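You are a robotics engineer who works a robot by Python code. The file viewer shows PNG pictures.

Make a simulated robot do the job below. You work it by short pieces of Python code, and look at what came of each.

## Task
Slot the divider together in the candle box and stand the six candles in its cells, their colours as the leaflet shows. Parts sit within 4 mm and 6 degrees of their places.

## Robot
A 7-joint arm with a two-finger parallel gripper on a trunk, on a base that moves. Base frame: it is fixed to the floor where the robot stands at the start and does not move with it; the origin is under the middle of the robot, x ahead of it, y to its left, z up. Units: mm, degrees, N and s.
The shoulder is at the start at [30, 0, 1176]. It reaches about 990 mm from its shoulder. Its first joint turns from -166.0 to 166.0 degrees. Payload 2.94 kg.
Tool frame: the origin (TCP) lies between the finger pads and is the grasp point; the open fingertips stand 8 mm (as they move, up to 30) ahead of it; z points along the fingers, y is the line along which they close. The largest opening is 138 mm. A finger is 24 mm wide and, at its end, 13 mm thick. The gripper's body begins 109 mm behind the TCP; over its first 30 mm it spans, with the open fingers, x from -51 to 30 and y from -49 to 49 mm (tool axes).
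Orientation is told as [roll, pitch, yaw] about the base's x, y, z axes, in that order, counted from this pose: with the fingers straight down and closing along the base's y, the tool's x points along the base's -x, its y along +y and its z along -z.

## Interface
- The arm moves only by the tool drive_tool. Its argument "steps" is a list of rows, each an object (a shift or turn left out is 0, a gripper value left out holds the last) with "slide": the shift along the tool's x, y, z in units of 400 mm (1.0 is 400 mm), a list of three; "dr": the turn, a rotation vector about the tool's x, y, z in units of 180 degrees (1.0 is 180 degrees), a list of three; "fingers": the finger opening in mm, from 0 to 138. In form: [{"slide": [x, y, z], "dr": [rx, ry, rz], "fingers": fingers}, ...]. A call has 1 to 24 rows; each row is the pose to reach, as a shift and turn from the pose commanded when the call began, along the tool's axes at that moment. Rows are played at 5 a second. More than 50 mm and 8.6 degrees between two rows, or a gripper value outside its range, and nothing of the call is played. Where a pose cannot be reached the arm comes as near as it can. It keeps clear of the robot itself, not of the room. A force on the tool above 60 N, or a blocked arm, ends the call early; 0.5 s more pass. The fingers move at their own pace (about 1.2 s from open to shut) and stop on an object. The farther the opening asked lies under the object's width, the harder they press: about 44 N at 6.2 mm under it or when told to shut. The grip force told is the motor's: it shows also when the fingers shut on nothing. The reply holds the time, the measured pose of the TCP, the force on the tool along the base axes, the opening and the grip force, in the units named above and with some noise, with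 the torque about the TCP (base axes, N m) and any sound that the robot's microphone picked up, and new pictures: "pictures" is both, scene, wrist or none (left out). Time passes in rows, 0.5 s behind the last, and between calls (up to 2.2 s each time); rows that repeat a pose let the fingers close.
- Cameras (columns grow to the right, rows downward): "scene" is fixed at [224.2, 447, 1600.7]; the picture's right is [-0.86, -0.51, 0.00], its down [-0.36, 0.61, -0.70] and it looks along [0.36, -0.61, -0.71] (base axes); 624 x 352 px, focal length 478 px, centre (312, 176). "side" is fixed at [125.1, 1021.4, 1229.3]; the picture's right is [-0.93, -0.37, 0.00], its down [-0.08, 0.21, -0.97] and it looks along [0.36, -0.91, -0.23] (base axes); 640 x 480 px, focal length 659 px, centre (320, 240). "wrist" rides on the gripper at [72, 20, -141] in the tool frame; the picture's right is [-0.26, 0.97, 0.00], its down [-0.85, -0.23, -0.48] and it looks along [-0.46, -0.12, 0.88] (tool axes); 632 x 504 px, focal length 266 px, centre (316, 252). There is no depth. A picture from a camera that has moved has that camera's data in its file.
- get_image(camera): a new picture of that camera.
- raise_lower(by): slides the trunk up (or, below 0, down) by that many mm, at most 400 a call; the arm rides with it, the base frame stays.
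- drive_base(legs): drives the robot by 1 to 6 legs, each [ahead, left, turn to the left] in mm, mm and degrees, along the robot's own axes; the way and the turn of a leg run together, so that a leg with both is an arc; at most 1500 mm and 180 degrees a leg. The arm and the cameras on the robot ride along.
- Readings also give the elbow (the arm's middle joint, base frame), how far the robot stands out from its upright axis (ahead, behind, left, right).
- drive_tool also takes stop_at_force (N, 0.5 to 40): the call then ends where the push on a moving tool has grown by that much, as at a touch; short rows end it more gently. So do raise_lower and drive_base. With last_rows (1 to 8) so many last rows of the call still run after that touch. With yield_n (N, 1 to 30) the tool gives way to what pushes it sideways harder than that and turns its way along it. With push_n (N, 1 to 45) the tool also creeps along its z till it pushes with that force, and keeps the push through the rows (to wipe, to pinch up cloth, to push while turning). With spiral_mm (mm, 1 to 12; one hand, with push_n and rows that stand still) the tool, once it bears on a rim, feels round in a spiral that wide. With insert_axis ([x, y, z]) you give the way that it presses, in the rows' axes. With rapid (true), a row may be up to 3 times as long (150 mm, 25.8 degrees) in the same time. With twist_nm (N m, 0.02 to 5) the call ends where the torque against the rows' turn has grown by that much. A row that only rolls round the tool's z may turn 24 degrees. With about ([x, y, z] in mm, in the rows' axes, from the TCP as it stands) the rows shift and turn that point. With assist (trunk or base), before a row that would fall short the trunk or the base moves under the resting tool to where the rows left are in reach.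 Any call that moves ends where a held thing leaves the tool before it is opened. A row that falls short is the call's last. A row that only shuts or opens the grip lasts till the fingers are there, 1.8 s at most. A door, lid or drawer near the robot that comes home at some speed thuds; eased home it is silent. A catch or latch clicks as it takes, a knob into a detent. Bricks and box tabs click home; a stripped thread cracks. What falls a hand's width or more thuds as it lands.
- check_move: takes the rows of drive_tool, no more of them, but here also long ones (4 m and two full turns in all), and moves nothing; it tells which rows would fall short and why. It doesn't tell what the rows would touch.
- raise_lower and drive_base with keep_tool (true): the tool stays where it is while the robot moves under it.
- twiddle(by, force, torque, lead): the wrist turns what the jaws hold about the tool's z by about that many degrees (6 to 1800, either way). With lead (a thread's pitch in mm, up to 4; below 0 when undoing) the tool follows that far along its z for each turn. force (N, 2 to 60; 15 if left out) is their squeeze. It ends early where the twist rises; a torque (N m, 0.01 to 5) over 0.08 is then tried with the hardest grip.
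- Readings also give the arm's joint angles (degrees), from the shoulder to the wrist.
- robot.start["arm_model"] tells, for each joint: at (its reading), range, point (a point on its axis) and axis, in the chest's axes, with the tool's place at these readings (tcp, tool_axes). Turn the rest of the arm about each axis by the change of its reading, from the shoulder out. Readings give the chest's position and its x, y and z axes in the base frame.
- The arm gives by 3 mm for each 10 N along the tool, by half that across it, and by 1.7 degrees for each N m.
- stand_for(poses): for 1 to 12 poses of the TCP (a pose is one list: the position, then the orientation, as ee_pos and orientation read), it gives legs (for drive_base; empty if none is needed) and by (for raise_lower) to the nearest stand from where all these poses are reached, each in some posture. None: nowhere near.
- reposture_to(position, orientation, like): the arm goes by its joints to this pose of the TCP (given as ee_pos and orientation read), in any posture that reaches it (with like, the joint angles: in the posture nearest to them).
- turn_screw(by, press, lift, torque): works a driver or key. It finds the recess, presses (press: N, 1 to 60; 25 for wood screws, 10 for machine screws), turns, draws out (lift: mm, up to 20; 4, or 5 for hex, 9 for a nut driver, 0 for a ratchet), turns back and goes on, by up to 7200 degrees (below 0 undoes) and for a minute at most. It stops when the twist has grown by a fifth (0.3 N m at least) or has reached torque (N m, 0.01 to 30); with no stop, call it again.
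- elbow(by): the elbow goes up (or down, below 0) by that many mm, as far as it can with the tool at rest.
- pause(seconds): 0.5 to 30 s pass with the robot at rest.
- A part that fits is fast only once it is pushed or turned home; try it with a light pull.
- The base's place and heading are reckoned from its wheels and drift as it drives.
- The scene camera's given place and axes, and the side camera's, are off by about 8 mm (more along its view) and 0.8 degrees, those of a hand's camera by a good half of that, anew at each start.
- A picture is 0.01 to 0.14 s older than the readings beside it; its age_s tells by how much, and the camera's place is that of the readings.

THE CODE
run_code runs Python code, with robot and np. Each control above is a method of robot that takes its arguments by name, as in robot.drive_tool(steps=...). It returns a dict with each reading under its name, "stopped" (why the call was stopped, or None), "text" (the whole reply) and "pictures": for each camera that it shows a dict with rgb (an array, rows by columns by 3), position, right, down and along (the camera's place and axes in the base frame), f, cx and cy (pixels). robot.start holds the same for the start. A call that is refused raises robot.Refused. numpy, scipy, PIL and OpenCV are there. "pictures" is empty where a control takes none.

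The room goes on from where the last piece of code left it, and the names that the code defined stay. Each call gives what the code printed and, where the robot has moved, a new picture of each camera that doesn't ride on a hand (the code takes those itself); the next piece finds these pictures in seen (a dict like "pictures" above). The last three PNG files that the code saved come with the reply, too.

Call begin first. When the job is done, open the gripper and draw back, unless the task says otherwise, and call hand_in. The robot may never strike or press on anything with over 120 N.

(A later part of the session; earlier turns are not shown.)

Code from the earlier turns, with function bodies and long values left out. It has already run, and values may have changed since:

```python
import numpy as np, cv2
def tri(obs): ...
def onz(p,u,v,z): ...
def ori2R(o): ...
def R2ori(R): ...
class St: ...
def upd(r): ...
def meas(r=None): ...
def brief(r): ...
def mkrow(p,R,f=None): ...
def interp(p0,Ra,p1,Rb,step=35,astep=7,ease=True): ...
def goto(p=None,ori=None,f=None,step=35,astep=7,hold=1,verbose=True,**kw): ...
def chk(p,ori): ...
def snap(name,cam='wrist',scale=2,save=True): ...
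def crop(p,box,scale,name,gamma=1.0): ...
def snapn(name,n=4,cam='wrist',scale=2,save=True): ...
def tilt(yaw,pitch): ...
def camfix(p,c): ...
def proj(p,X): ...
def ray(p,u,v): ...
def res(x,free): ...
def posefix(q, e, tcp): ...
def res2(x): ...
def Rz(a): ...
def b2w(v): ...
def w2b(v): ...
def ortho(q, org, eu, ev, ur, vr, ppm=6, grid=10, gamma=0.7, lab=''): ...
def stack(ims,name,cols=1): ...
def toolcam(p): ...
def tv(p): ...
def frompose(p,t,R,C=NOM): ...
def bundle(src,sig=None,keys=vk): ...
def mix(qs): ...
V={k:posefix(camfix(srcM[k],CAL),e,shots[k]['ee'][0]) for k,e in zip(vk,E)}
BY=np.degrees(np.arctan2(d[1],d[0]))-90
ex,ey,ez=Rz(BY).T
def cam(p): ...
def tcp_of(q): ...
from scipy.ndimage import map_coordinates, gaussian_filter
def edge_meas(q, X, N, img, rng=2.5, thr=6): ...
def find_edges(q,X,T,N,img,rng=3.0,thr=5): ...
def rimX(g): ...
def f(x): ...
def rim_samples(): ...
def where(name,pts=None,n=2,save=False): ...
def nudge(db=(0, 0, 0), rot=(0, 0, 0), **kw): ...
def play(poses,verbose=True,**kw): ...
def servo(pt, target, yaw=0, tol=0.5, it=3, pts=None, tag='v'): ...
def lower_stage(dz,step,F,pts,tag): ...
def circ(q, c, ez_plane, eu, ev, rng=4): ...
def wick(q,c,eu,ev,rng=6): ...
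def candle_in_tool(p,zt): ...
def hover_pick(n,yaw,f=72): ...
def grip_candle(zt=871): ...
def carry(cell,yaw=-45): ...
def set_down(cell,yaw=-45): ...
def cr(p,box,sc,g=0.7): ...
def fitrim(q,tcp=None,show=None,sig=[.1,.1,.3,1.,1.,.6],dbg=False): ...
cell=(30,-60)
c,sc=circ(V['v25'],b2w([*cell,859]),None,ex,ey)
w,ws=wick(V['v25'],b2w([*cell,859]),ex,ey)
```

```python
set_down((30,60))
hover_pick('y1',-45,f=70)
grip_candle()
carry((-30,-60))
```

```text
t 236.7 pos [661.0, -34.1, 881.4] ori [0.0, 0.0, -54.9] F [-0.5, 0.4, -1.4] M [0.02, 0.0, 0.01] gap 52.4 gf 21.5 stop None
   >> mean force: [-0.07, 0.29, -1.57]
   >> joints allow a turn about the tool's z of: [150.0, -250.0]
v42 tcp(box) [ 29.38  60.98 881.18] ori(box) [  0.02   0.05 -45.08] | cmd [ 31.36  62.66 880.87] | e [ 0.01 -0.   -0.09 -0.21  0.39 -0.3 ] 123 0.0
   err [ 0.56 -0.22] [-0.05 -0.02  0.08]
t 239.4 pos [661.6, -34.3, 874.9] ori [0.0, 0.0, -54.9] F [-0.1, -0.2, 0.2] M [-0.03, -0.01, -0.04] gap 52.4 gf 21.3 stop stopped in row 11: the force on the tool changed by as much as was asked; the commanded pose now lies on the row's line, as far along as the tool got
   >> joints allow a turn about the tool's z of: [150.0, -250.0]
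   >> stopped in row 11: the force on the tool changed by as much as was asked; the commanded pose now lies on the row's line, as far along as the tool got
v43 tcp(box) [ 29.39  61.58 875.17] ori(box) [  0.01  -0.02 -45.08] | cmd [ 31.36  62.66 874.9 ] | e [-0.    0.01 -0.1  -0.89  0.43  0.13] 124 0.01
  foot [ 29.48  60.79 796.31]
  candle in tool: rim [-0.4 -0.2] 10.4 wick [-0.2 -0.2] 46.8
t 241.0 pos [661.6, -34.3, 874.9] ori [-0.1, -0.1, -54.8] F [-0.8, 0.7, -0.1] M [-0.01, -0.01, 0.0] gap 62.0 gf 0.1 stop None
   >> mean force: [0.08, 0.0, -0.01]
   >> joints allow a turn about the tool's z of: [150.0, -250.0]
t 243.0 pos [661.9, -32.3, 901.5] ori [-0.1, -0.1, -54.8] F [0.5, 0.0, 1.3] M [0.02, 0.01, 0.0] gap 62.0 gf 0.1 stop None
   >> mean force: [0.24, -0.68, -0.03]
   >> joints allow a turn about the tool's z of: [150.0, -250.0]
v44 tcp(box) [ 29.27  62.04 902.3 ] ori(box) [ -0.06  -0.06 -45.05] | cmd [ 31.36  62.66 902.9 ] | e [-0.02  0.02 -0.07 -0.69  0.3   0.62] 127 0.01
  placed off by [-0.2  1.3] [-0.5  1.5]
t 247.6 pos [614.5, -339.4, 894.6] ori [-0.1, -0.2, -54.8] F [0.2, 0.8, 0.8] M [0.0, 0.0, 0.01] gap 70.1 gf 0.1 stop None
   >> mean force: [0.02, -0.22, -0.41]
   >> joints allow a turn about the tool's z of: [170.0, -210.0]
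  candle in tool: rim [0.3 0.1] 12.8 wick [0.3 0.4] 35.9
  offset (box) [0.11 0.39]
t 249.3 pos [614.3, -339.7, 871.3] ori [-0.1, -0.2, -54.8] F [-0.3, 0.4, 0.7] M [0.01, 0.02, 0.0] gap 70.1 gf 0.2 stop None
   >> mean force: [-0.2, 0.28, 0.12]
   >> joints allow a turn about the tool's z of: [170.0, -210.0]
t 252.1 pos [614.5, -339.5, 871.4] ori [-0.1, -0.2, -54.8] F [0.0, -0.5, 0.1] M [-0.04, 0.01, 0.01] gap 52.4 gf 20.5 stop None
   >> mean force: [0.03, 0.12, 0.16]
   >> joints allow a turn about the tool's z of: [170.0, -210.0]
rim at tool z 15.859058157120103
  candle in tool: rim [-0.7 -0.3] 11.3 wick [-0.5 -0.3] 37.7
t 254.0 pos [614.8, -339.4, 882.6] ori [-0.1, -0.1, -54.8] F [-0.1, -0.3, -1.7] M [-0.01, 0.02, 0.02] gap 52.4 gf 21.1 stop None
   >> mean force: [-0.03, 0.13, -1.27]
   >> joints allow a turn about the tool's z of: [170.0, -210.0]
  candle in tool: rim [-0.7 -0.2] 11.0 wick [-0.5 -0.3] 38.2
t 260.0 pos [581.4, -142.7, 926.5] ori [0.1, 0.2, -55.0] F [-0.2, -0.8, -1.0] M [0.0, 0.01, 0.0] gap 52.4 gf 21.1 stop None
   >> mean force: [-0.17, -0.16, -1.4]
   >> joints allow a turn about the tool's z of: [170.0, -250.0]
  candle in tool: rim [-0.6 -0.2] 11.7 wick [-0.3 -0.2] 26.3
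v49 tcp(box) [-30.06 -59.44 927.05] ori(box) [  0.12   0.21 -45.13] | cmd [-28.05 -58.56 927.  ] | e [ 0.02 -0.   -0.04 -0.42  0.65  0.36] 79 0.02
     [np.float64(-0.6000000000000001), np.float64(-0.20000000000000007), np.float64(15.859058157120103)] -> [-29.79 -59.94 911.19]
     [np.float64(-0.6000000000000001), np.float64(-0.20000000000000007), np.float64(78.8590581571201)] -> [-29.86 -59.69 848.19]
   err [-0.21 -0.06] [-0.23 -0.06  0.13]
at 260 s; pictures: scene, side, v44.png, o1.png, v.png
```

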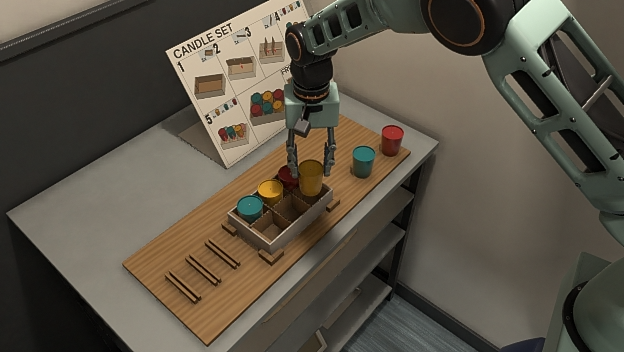

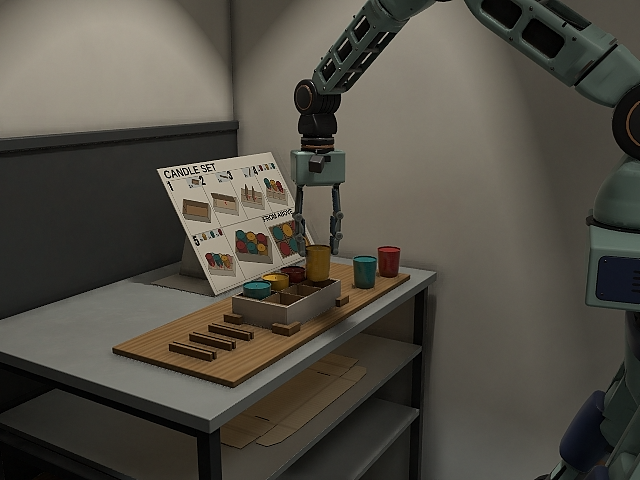

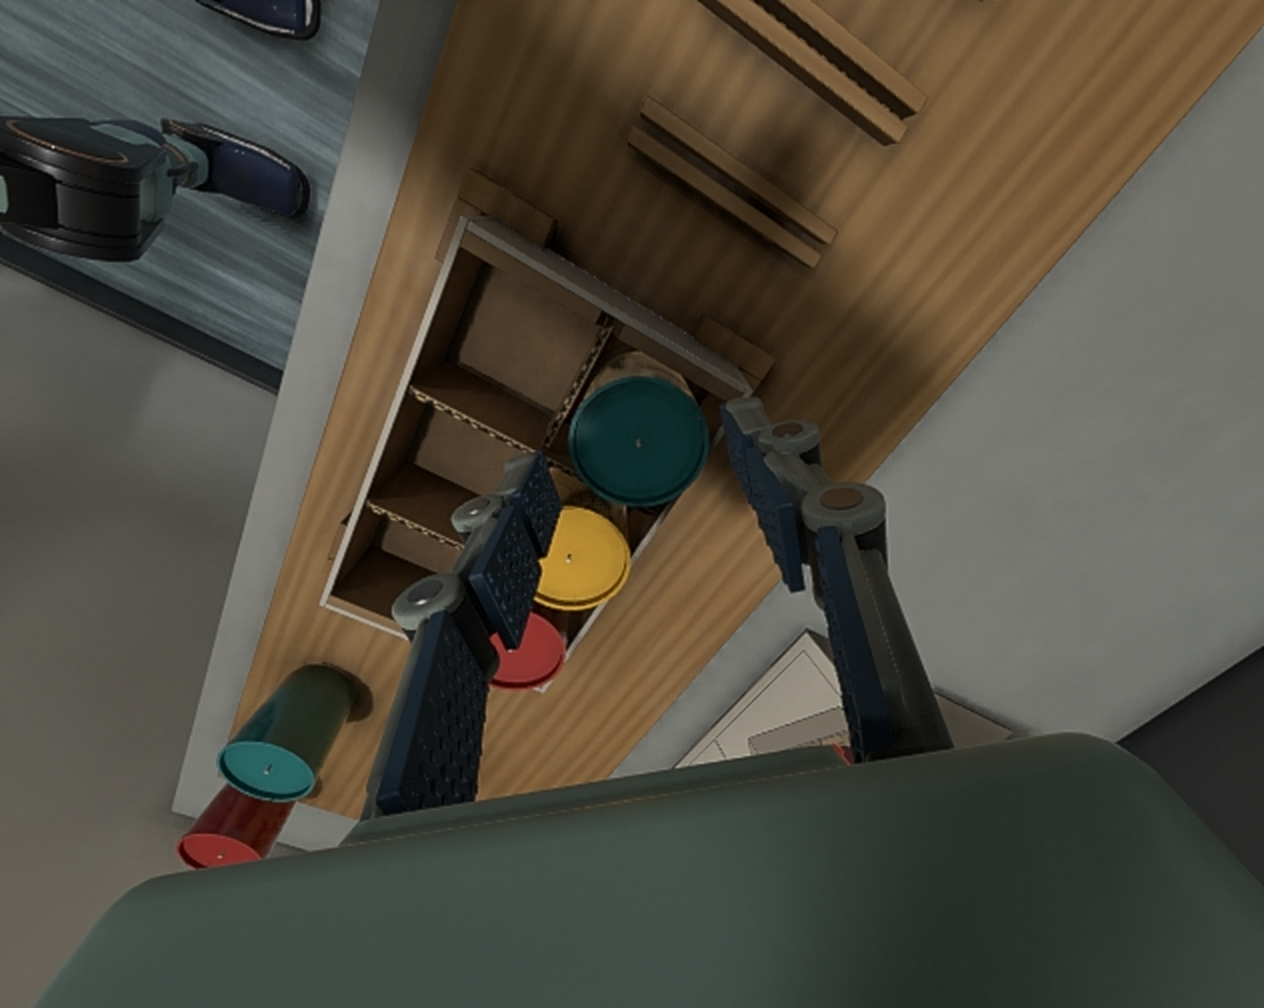

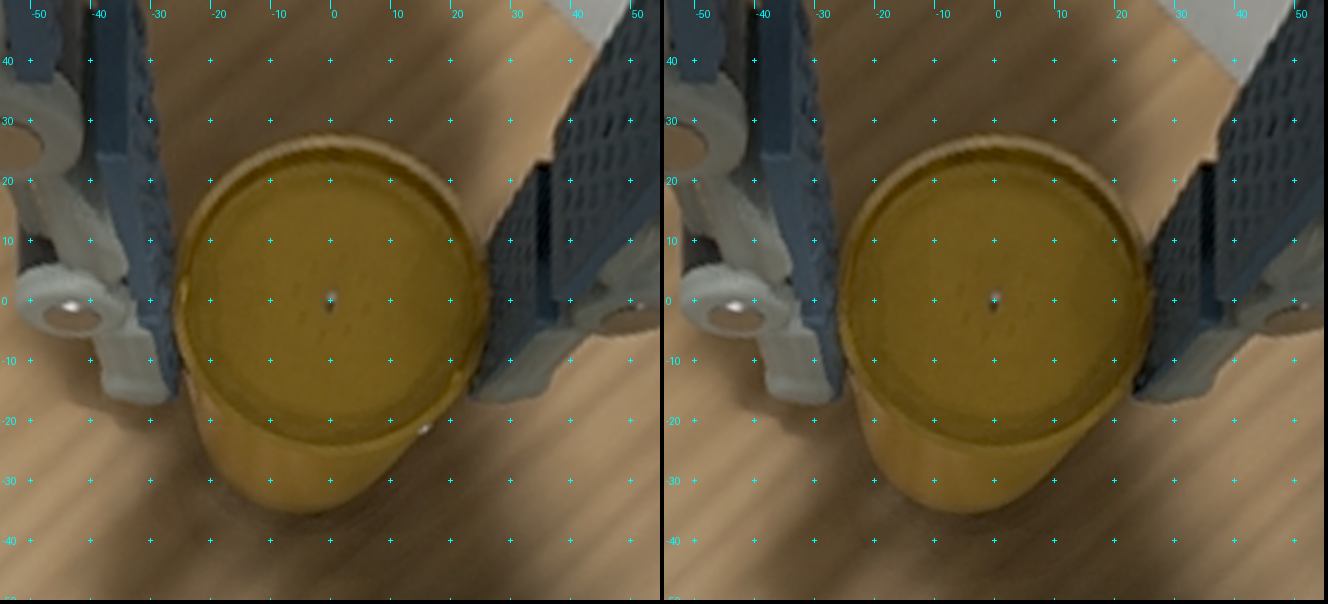

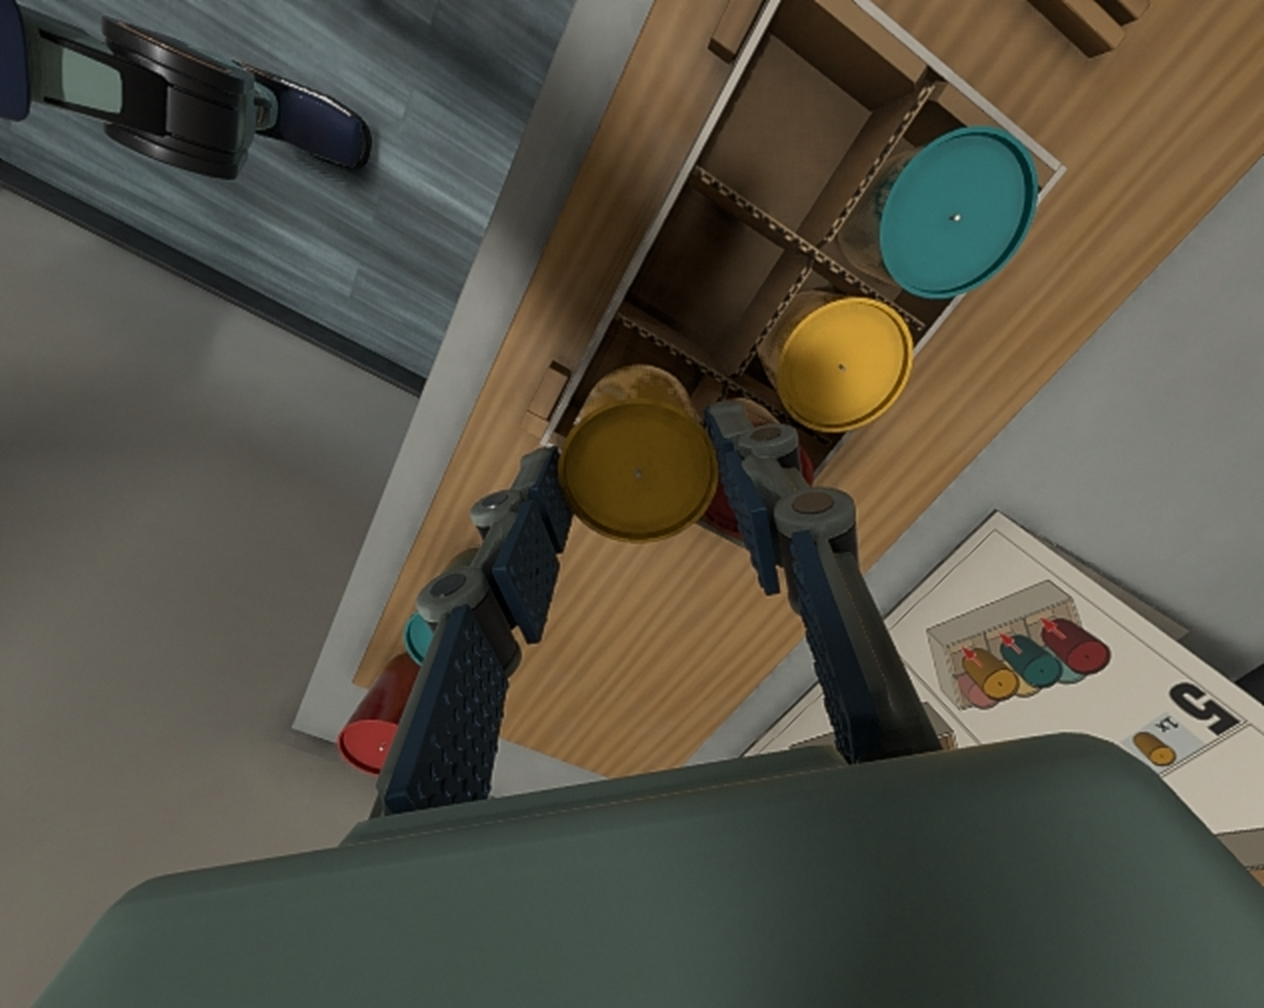

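```python
set_down((-30,-60))
hover_pick('t1',-45,f=70)
grip_candle()
carry((-30,0))
```

```text
t 263.2 pos [582.6, -142.3, 882.4] ori [0.1, 0.2, -55.0] F [-0.5, 0.1, -1.9] M [0.04, 0.05, -0.03] gap 52.4 gf 20.9 stop None
   >> mean force: [0.41, -0.31, -1.05]
   >> joints allow a turn about the tool's z of: [170.0, -250.0]
v50 tcp(box) [-30.15 -59.03 881.22] ori(box) [  0.04   0.22 -45.09] | cmd [-28.05 -58.56 880.86] | e [-0.02  0.05 -0.   -1.02  0.4  -0.86] 59 0.1
   err [-0.1  -0.45] [-0.19 -0.13  0.09]
t 266.0 pos [582.6, -143.1, 873.4] ori [0.1, 0.2, -55.0] F [0.0, 0.5, -0.1] M [-0.05, 0.03, 0.01] gap 52.4 gf 21.0 stop stopped in row 11: the force on the tool changed by as much as was asked; the commanded pose now lies on the row's line, as far along as the tool got
   >> joints allow a turn about the tool's z of: [170.0, -250.0]
   >> stopped in row 11: the force on the tool changed by as much as was asked; the commanded pose now lies on the row's line, as far along as the tool got
v51 tcp(box) [-30.53 -59.53 874.21] ori(box) [  0.09   0.21 -45.12] | cmd [-28.05 -58.56 873.4 ] | e [ 0.01  0.02 -0.02 -1.01  0.61  0.06] 61 0.07
  foot [-30.37 -59.8  795.34]
  candle in tool: rim [-0.7 -0.3] 12.5 wick [-0.2 -0.2] 26.2
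t 267.3 pos [582.7, -143.1, 873.4] ori [0.1, 0.2, -55.0] F [0.2, 0.1, 0.4] M [-0.02, 0.0, 0.01] gap 62.5 gf 0.2 stop None
   >> mean force: [-0.22, 0.25, 0.19]
   >> joints allow a turn about the tool's z of: [170.0, -250.0]
t 269.3 pos [581.7, -142.6, 900.8] ori [0.1, 0.2, -55.0] F [-0.4, -0.2, 0.8] M [-0.06, 0.03, 0.0] gap 62.5 gf 0.0 stop None
   >> mean force: [0.19, 0.24, -0.09]
   >> joints allow a turn about the tool's z of: [170.0, -250.0]
v52 tcp(box) [-30.23 -59.78 901.86] ori(box) [  0.05   0.17 -45.13] | cmd [-28.05 -58.56 901.4 ] | e [-0.    0.02 -0.05 -0.47  0.04 -0.13] 78 0.02
  placed off by [-0.3  0.7] [-0.6  0.8]
t 273.1 pos [531.2, -294.4, 895.5] ori [0.1, 0.2, -55.0] F [-0.4, 0.4, -0.1] M [0.03, 0.0, 0.02] gap 70.3 gf 0.0 stop None
   >> mean force: [0.32, -0.25, 0.03]
   >> joints allow a turn about the tool's z of: [180.0, -230.0]
  candle in tool: rim [-1.1 -0. ] 11.5 wick [0.5 0.3] 22.7
  offset (box) [ 0.92 -0.43]
  candle in tool: rim [-0.   0.1] 11.9 wick [0.2 0.1] 65.7
  offset (box) [0.22 0.41]
t 275.7 pos [533.2, -293.9, 871.2] ori [0.1, 0.2, -55.0] F [0.2, -0.3, 0.8] M [-0.01, 0.0, 0.01] gap 70.3 gf 0.1 stop None
   >> mean force: [0.26, 0.45, -0.02]
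   >> joints allow a turn about the tool's z of: [180.0, -230.0]
t 278.3 pos [533.1, -294.0, 871.3] ori [0.1, 0.2, -55.0] F [0.8, 0.8, -0.2] M [0.0, -0.03, 0.0] gap 52.2 gf 21.2 stop None
   >> mean force: [0.0, -0.01, 0.22]
   >> joints allow a turn about the tool's z of: [180.0, -230.0]
rim at tool z 15.204862356462286
  candle in tool: rim [-0.2 -0.2] 10.1 wick [ 0.1 -0.3] 59.3
t 280.2 pos [531.5, -295.3, 884.3] ori [0.1, 0.2, -55.0] F [0.6, 0.1, -1.3] M [-0.01, 0.03, -0.01] gap 52.2 gf 20.5 stop None
   >> mean force: [-0.11, 0.21, -1.14]
   >> joints allow a turn about the tool's z of: [180.0, -230.0]
  candle in tool: rim [-0.2 -0.2] 10.2 wick [ 0.1 -0.2] 55.9
t 286.3 pos [592.3, -83.3, 927.1] ori [0.1, 0.2, -55.0] F [-0.2, 0.5, -1.4] M [0.03, 0.0, -0.04] gap 52.2 gf 20.7 stop None
   >> mean force: [-0.45, 0.02, -1.46]
   >> joints allow a turn about the tool's z of: [160.0, -250.0]
  candle in tool: rim [-0.2 -0.4] 11.1 wick [ 0.2 -0.2] 58.7
v58 tcp(box) [-29.62  -0.04 927.54] ori(box) [  0.1    0.24 -45.1 ] | cmd [-27.7    1.08 927.  ] | e [-0.01  0.   -0.04 -0.34 -0.08  0.12] 88 0.0
     [np.float64(-0.20000000000000007), np.float64(-0.40000000000000013), np.float64(15.204862356462286)] -> [-29.79  -0.4  912.34]
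     [np.float64(-0.20000000000000007), np.float64(-0.40000000000000013), np.float64(78.20486235646229)] -> [-29.9   -0.13 849.34]
   err [-0.21  0.4 ] [-0.24 -0.1   0.1 ]
at 286 s; pictures: scene, side, v52.png, o1.png, v.png
```

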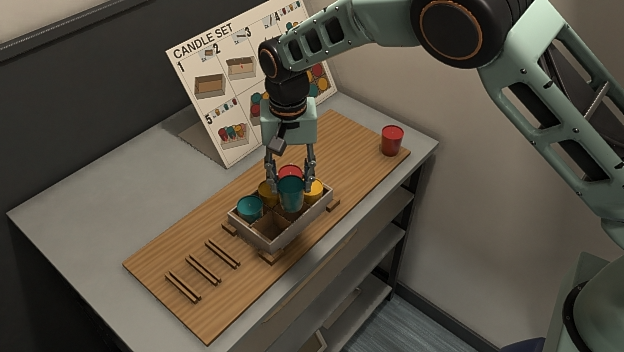

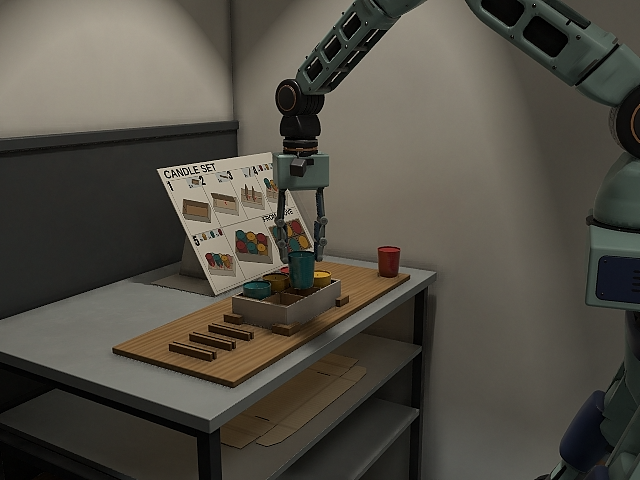

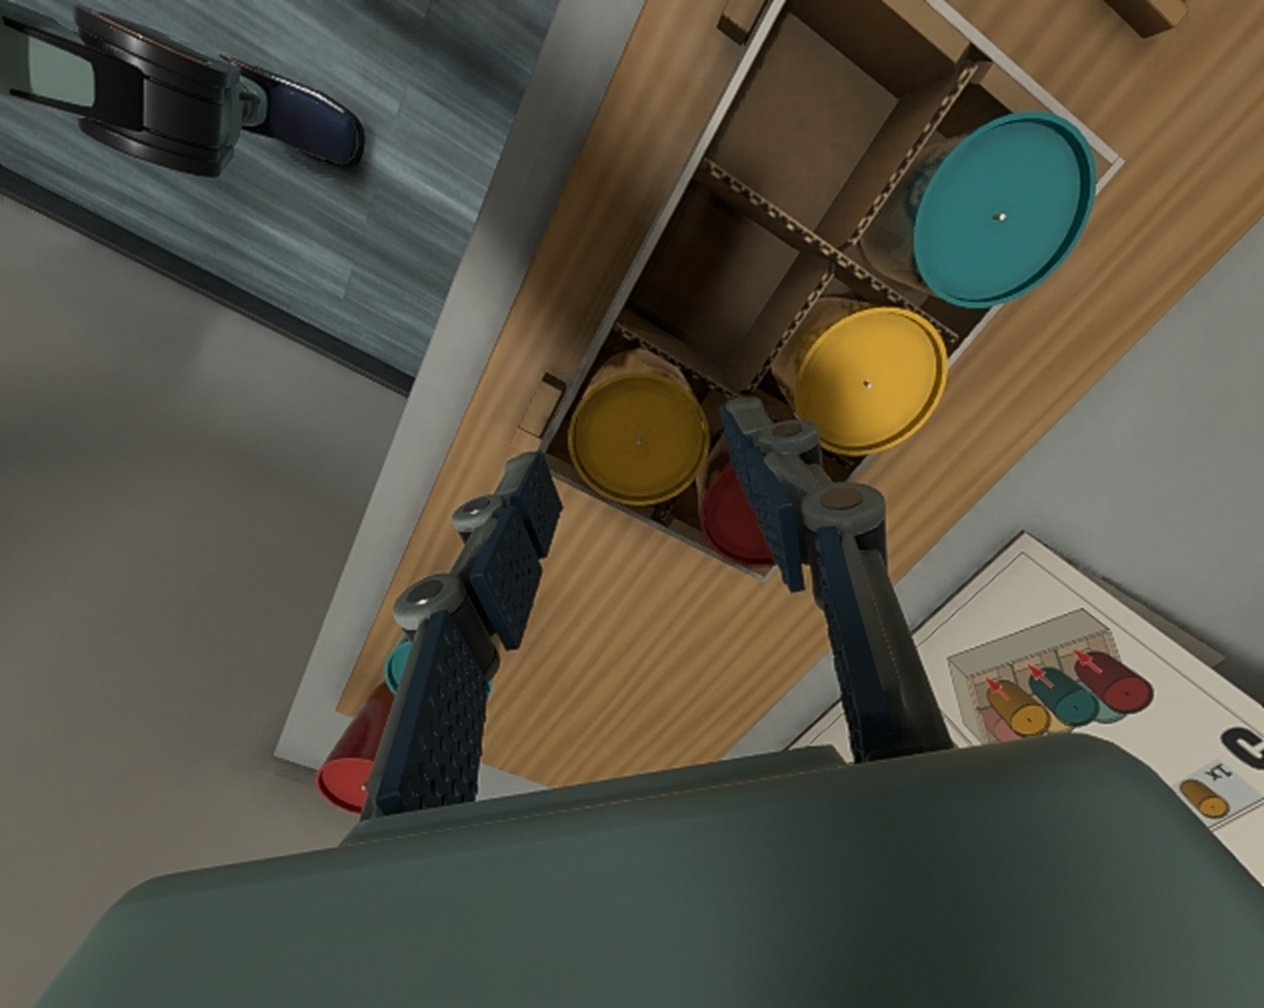

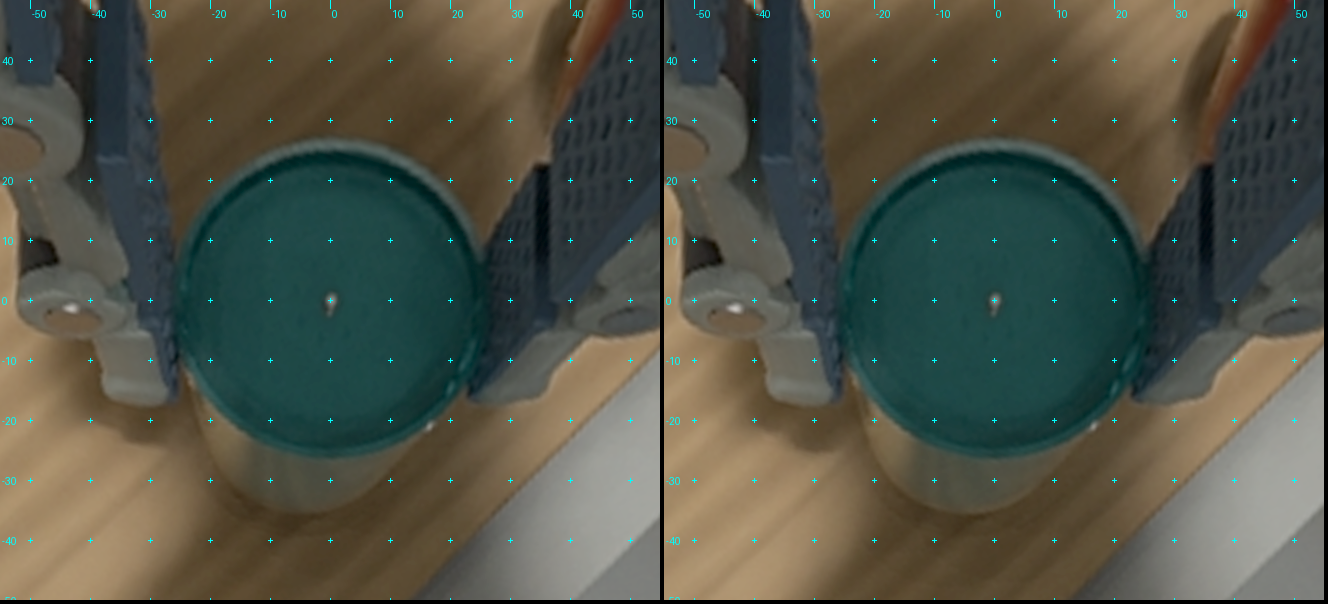

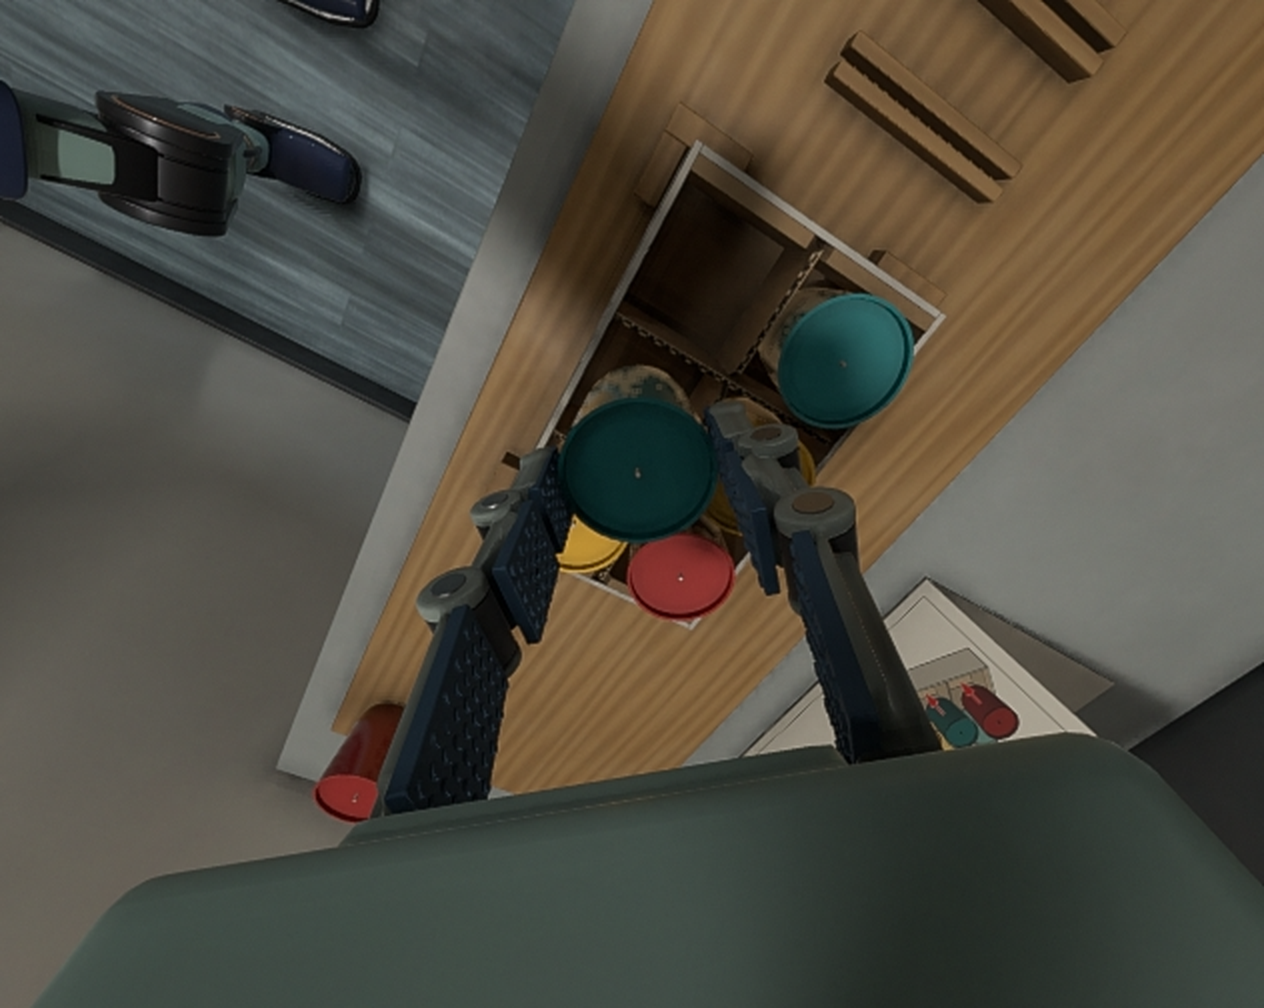

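```python
set_down((-30,0))
hover_pick('r1',-45,f=70)
grip_candle()
carry((-30,60))
```

```text
t 289.5 pos [591.7, -84.8, 881.6] ori [0.1, 0.2, -55.0] F [0.2, 0.4, -0.9] M [0.02, 0.02, 0.01] gap 52.2 gf 21.0 stop None
   >> mean force: [0.1, 0.25, -1.05]
   >> joints allow a turn about the tool's z of: [160.0, -250.0]
v59 tcp(box) [-29.5   -0.26 881.15] ori(box) [  0.12   0.26 -45.1 ] | cmd [-27.7    1.08 880.2 ] | e [ 0.    0.01 -0.01 -0.13  0.6  -0.11] 67 0.01
   err [-0.33  0.61] [-0.27 -0.1   0.1 ]
t 292.5 pos [593.2, -84.7, 873.6] ori [0.1, 0.2, -55.0] F [-0.4, 0.2, -0.1] M [0.0, 0.02, -0.01] gap 52.2 gf 20.5 stop stopped in row 12: the force on the tool changed by as much as was asked; the commanded pose now lies on the row's line, as far along as the tool got
   >> joints allow a turn about the tool's z of: [160.0, -250.0]
   >> stopped in row 12: the force on the tool changed by as much as was asked; the commanded pose now lies on the row's line, as far along as the tool got
v60 tcp(box) [-29.21  -0.02 873.83] ori(box) [  0.09   0.16 -45.12] | cmd [-27.7    1.08 873.6 ] | e [ 0.01  0.   -0.04 -0.02  1.59  0.28] 61 0.03
  foot [-29.41  -0.2  795.62]
  candle in tool: rim [-0.2 -0.3] 10.1 wick [ 0.2 -0.2] 56.4
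t 293.8 pos [593.2, -84.8, 873.6] ori [0.1, 0.2, -55.0] F [0.1, 0.7, -0.3] M [0.02, 0.01, -0.02] gap 62.4 gf 0.0 stop None
   >> mean force: [-0.13, -0.15, 0.18]
   >> joints allow a turn about the tool's z of: [160.0, -250.0]
t 295.8 pos [593.4, -83.9, 900.9] ori [0.1, 0.2, -55.0] F [-0.5, -0.7, 0.5] M [0.0, -0.02, -0.01] gap 62.4 gf 0.1 stop None
   >> mean force: [-0.22, -0.26, 0.43]
   >> joints allow a turn about the tool's z of: [160.0, -250.0]
v61 tcp(box) [-28.82   0.31 901.9 ] ori(box) [  0.1    0.2  -45.09] | cmd [-27.7    1.08 901.6 ] | e [-0.   -0.   -0.01 -0.43  0.73  0.42] 78 0.01
  placed off by [ 0.3 -0.4] [ 0.2 -0.2]
t 300.6 pos [508.0, -395.5, 894.7] ori [0.1, 0.2, -54.9] F [-0.6, 0.3, -0.1] M [0.02, -0.02, -0.01] gap 69.2 gf 0.3 stop None
   >> mean force: [0.29, 0.22, 0.16]
   >> joints allow a turn about the tool's z of: [190.0, -210.0]
  candle in tool: rim [-0.1 -0.6] 10.5 wick [ 0.7 -1. ] 28.3
  offset (box) [-0.22 -0.16]
t 302.3 pos [508.0, -395.4, 869.7] ori [0.1, 0.2, -54.9] F [0.0, 0.8, 0.2] M [0.02, -0.03, -0.03] gap 69.2 gf 0.1 stop None
   >> mean force: [-0.05, -0.04, -0.16]
   >> joints allow a turn about the tool's z of: [190.0, -210.0]
t 304.9 pos [507.9, -395.4, 869.8] ori [0.1, 0.2, -54.9] F [-0.4, 0.3, 0.2] M [-0.01, -0.02, -0.02] gap 51.9 gf 17.0 stop None
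   >> mean force: [-0.05, 0.06, 0.11]
   >> joints allow a turn about the tool's z of: [190.0, -210.0]
rim at tool z 14.145592931352667
  candle in tool: rim [-0.2 -0.2] 9.5 wick [-0.  -0.2] 48.5
t 306.8 pos [506.6, -396.0, 881.3] ori [0.1, 0.2, -54.9] F [0.4, 0.3, -2.1] M [0.0, 0.03, 0.03] gap 51.9 gf 16.4 stop None
   >> mean force: [-0.27, 0.28, -1.12]
   >> joints allow a turn about the tool's z of: [190.0, -210.0]
  candle in tool: rim [-0.2 -0.2] 9.8 wick [-0.  -0.2] 46.7
t 314.4 pos [604.4, -25.2, 928.6] ori [0.1, 0.2, -54.9] F [0.0, 0.7, -2.0] M [0.01, 0.0, -0.01] gap 51.9 gf 17.1 stop None
   >> mean force: [0.18, 0.18, -1.78]
   >> joints allow a turn about the tool's z of: [150.0, -260.0]
  candle in tool: rim [-0.4 -0.3] 11.5 wick [ 0.2 -0.3] 43.7
v66 tcp(box) [-28.6   59.52 927.67] ori(box) [  0.08   0.2  -45.11] | cmd [-27.7   61.08 927.  ] | e [ 0.02  0.01 -0.14 -0.35 -0.06 -0.2 ] 76 0.01
     [np.float64(-0.40000000000000013), np.float64(-0.30000000000000016), np.float64(14.145592931352667)] -> [-28.55  59.08 913.52]
     [np.float64(-0.40000000000000013), np.float64(-0.30000000000000016), np.float64(77.14559293135267)] -> [-28.65  59.29 850.52]
   err [-1.45  0.92] [-0.2  -0.09  0.11]
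v67 tcp(box) [-29.15  60.27 927.32] ori(box) [  0.11   0.25 -45.12] | cmd [-28.86  61.82 927.  ] | e [ 0.03  0.01 -0.09  0.01  0.79 -0.29] 76 0.01
     [np.float64(-0.40000000000000013), np.float64(-0.30000000000000016), np.float64(14.145592931352667)] -> [-29.1   59.84 913.18]
     [np.float64(-0.40000000000000013), np.float64(-0.30000000000000016), np.float64(77.14559293135267)] -> [-29.21  60.11 850.18]
   err [-0.9   0.16] [-0.25 -0.1   0.12]
v68 tcp(box) [-30.57  60.33 926.95] ori(box) [  0.11   0.22 -45.07] | cmd [-29.57  61.95 927.  ] | e [-0.03 -0.02 -0.07  0.44  0.03  0.43] 77 0.03
     [np.float64(-0.40000000000000013), np.float64(-0.30000000000000016), np.float64(14.145592931352667)] -> [-30.52  59.89 912.8 ]
     [np.float64(-0.40000000000000013), np.float64(-0.30000000000000016), np.float64(77.14559293135267)] -> [-30.61  60.15 849.8 ]
   err [0.52 0.11] [-0.23 -0.08  0.07]
at 316 s; pictures: scene, side, v61.png, o1.png, v.png
```

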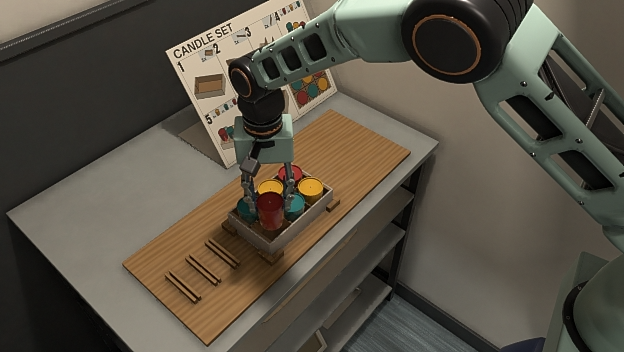

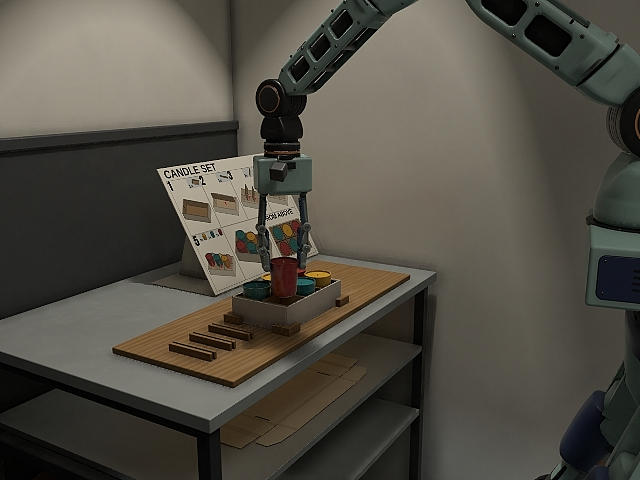

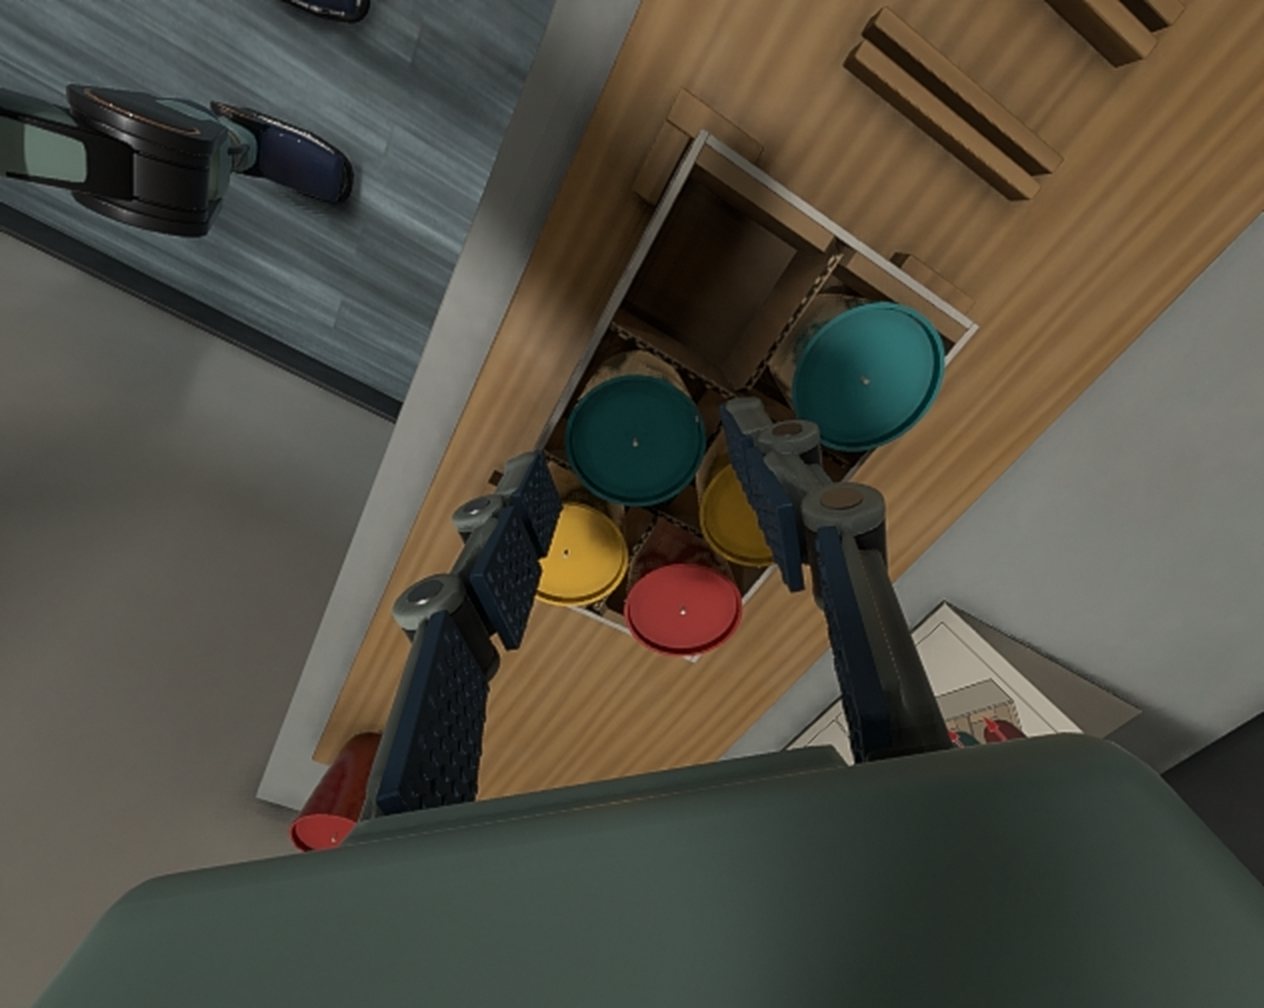

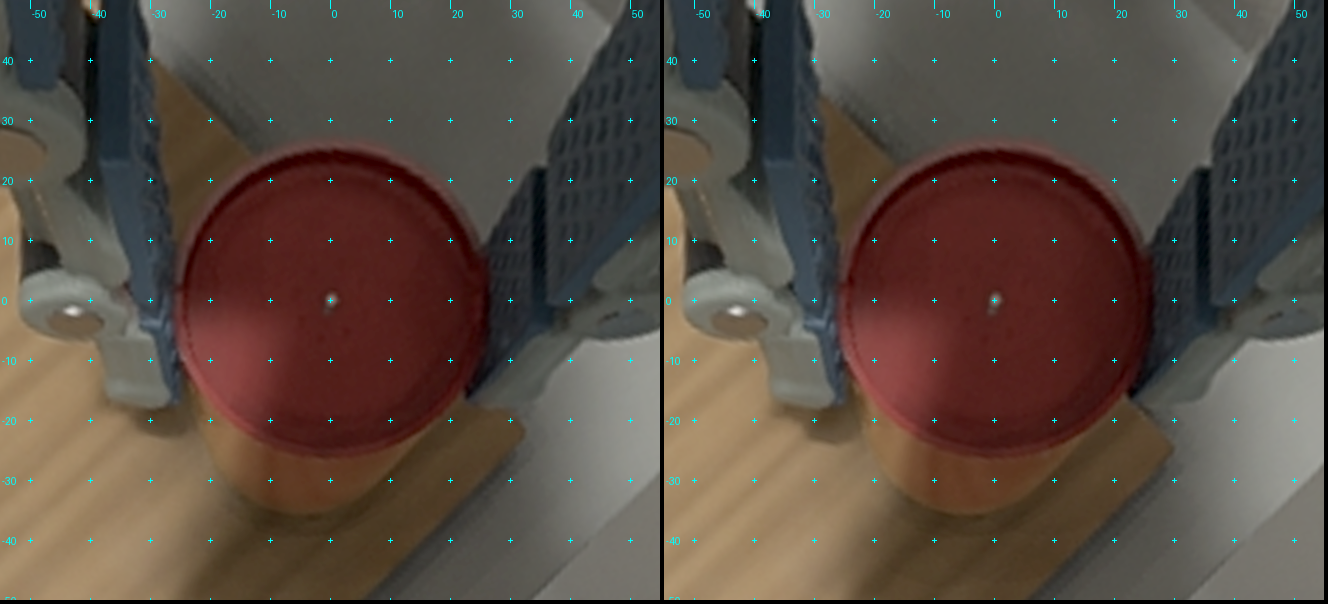

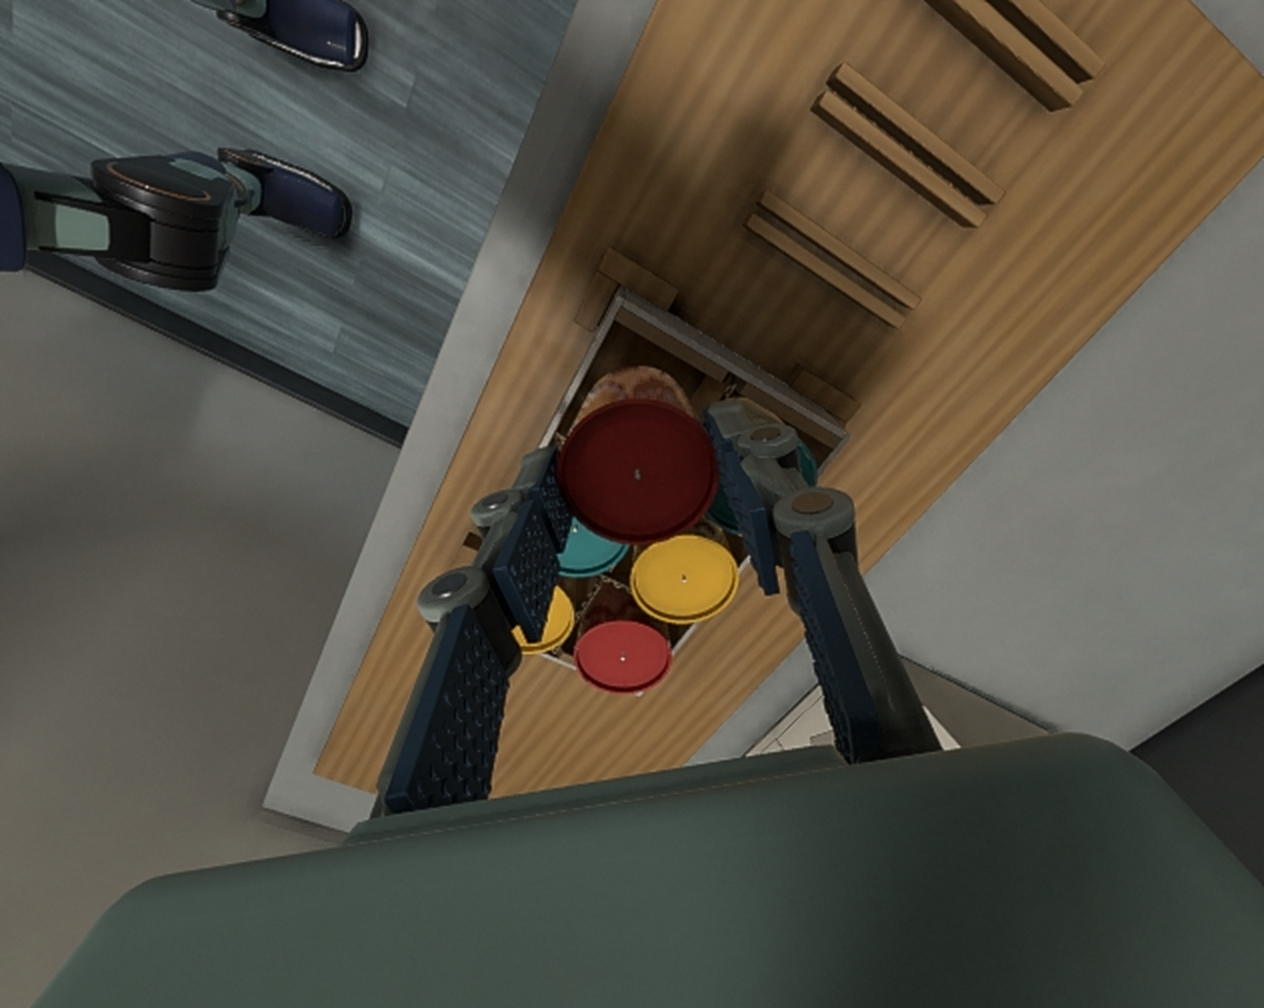

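```python
set_down((-30,60))
nudge([0,0,45],verbose=False,hold=0)
goto(b2w([70,-18,945]),[0,0,BY],f=138,hold=8)
where('F1',n=3,save=True)
goto(b2w([10,-18,925]),[0,0,BY],hold=3)
where('F2',n=3)
for cell in[(30,60),(30,0),(30,-60),(-30,60),(-30,0),(-30,-60)]:
    o=[];ob=[]
    for k in('F1','F2'):
        c,sc=circ(V[k],b2w([*cell,859]),None,ex,ey);w,ws=wick(V[k],b2w([*cell,859]),ex,ey);o+=[c,w]
        ob.append((V[k],*proj(V[k],b2w([cell[0]+c[0],cell[1]+c[1],859]))))
    print(cell,*o,'tri',w2b(tri(ob)[0]))
stack([ortho(V['F1'],b2w([0,0,859]),-ey,ex,(-110,110),(-75,75),ppm=6)],'o1')
```

```text
t 319.4 pos [602.0, -22.6, 878.5] ori [0.1, 0.2, -54.9] F [0.1, 0.1, -0.9] M [0.06, -0.02, -0.01] gap 51.9 gf 16.6 stop None
   >> mean force: [0.69, -0.12, -1.43]
   >> joints allow a turn about the tool's z of: [160.0, -260.0]
v69 tcp(box) [-30.49  60.97 878.52] ori(box) [  0.12   0.17 -45.11] | cmd [-29.57  61.95 879.15] | e [ 0.    0.01 -0.11 -0.87 -0.73 -0.06] 50 0.0
   err [ 0.43 -0.52] [-0.2  -0.04  0.11]
t 322.2 pos [602.1, -25.0, 872.7] ori [0.1, 0.2, -54.9] F [0.1, -0.9, 0.8] M [0.04, 0.0, -0.01] gap 51.9 gf 16.5 stop stopped in row 12: the force on the tool changed by as much as was asked; the commanded pose now lies on the row's line, as far along as the tool got
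   >> joints allow a turn about the tool's z of: [160.0, -260.0]
   >> stopped in row 12: the force on the tool changed by as much as was asked; the commanded pose now lies on the row's line, as far along as the tool got
v70 tcp(box) [-30.89  60.43 872.41] ori(box) [  0.15   0.24 -45.11] | cmd [-29.57  61.95 872.7 ] | e [-0.01  0.01 -0.11 -0.57  0.2  -0.  ] 54 0.0
  foot [-30.91  60.3  795.27]
  candle in tool: rim [-0.3 -0.4] 9.8 wick [ 0.2 -0.2] 44.8
t 323.6 pos [602.0, -25.0, 872.7] ori [0.1, 0.2, -54.9] F [0.1, 1.1, -0.2] M [0.0, -0.02, 0.0] gap 61.6 gf 0.1 stop None
   >> mean force: [0.06, -0.05, 0.18]
   >> joints allow a turn about the tool's z of: [160.0, -260.0]
t 325.6 pos [601.9, -24.0, 901.4] ori [0.1, 0.2, -54.9] F [0.0, -0.3, 0.3] M [0.05, 0.02, 0.0] gap 61.6 gf 0.2 stop None
   >> mean force: [-0.18, -0.06, -0.18]
   >> joints allow a turn about the tool's z of: [160.0, -260.0]
v71 tcp(box) [-30.69  60.56 900.78] ori(box) [  0.09   0.18 -45.1 ] | cmd [-29.57  61.95 900.7 ] | e [ 0.   -0.01 -0.05  0.03  0.08  0.12] 63 0.11
  placed off by [-1.4  0.4] [-1.5  0.4]
t 329.8 pos [685.3, -120.4, 944.1] ori [0.1, 0.2, -10.1] F [0.0, 0.0, 0.7] M [0.01, 0.03, 0.0] gap 137.7 gf 0.1 stop None
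   >> mean force: [0.07, -0.01, 0.09]
   >> joints allow a turn about the tool's z of: [190.0, -190.0]
F1 tcp(box) [ 68.43 -19.44 943.96] ori(box) [ 0.14  0.21 -0.21] | cmd [ 70. -18. 945.] | e [ 0.02  0.   -0.02 -0.19  0.6  -0.12] 103 0.12
t 331.1 pos [627.1, -111.1, 923.8] ori [0.1, 0.2, -10.1] F [-0.9, -0.5, -0.2] M [-0.03, -0.02, 0.01] gap 137.7 gf 0.0 stop None
   >> mean force: [-0.11, -0.19, -0.11]
   >> joints allow a turn about the tool's z of: [200.0, -200.0]
F2 tcp(box) [  8.92 -19.82 924.12] ori(box) [ 0.21  0.25 -0.24] | cmd [ 10. -18. 925.] | e [ 0.03  0.01 -0.02  0.06  1.    0.7 ] 94 0.02
(30, 60) [-0.2  1. ] [-0.2  1.1] [-0.1  1.1] [-0.2  1. ] tri [ 29.75  60.95 859.34]
(30, 0) [0.2 0.4] [0.1 0.5] [0.2 0.3] [-0.1  0.4] tri [ 30.2    0.35 859.  ]
(30, -60) [-0.9  0.2] [-1.   0.2] [-0.9 -0. ] [-2.5  0.9] tri [ 29.1 -59.9 859. ]
(-30, 60) [-1.2  0.2] [-1.5  0.2] [-1.4  0.1] [-1.4  0.2] tri [-31.29  60.36 858.24]
(-30, 0) [ 0.4 -0.3] [ 0.3 -0.3] [ 0.3 -0.4] [ 0.2 -0.4] tri [-29.64  -0.35 858.63]
(-30, -60) [-0.3  0.9] [-0.4  0.8] [-0.4  0.9] [-0.4  0.7] tri [-30.34 -59.2  858.63]
at 331 s; pictures: scene, side, v71.png, F1.png, o1.png
```

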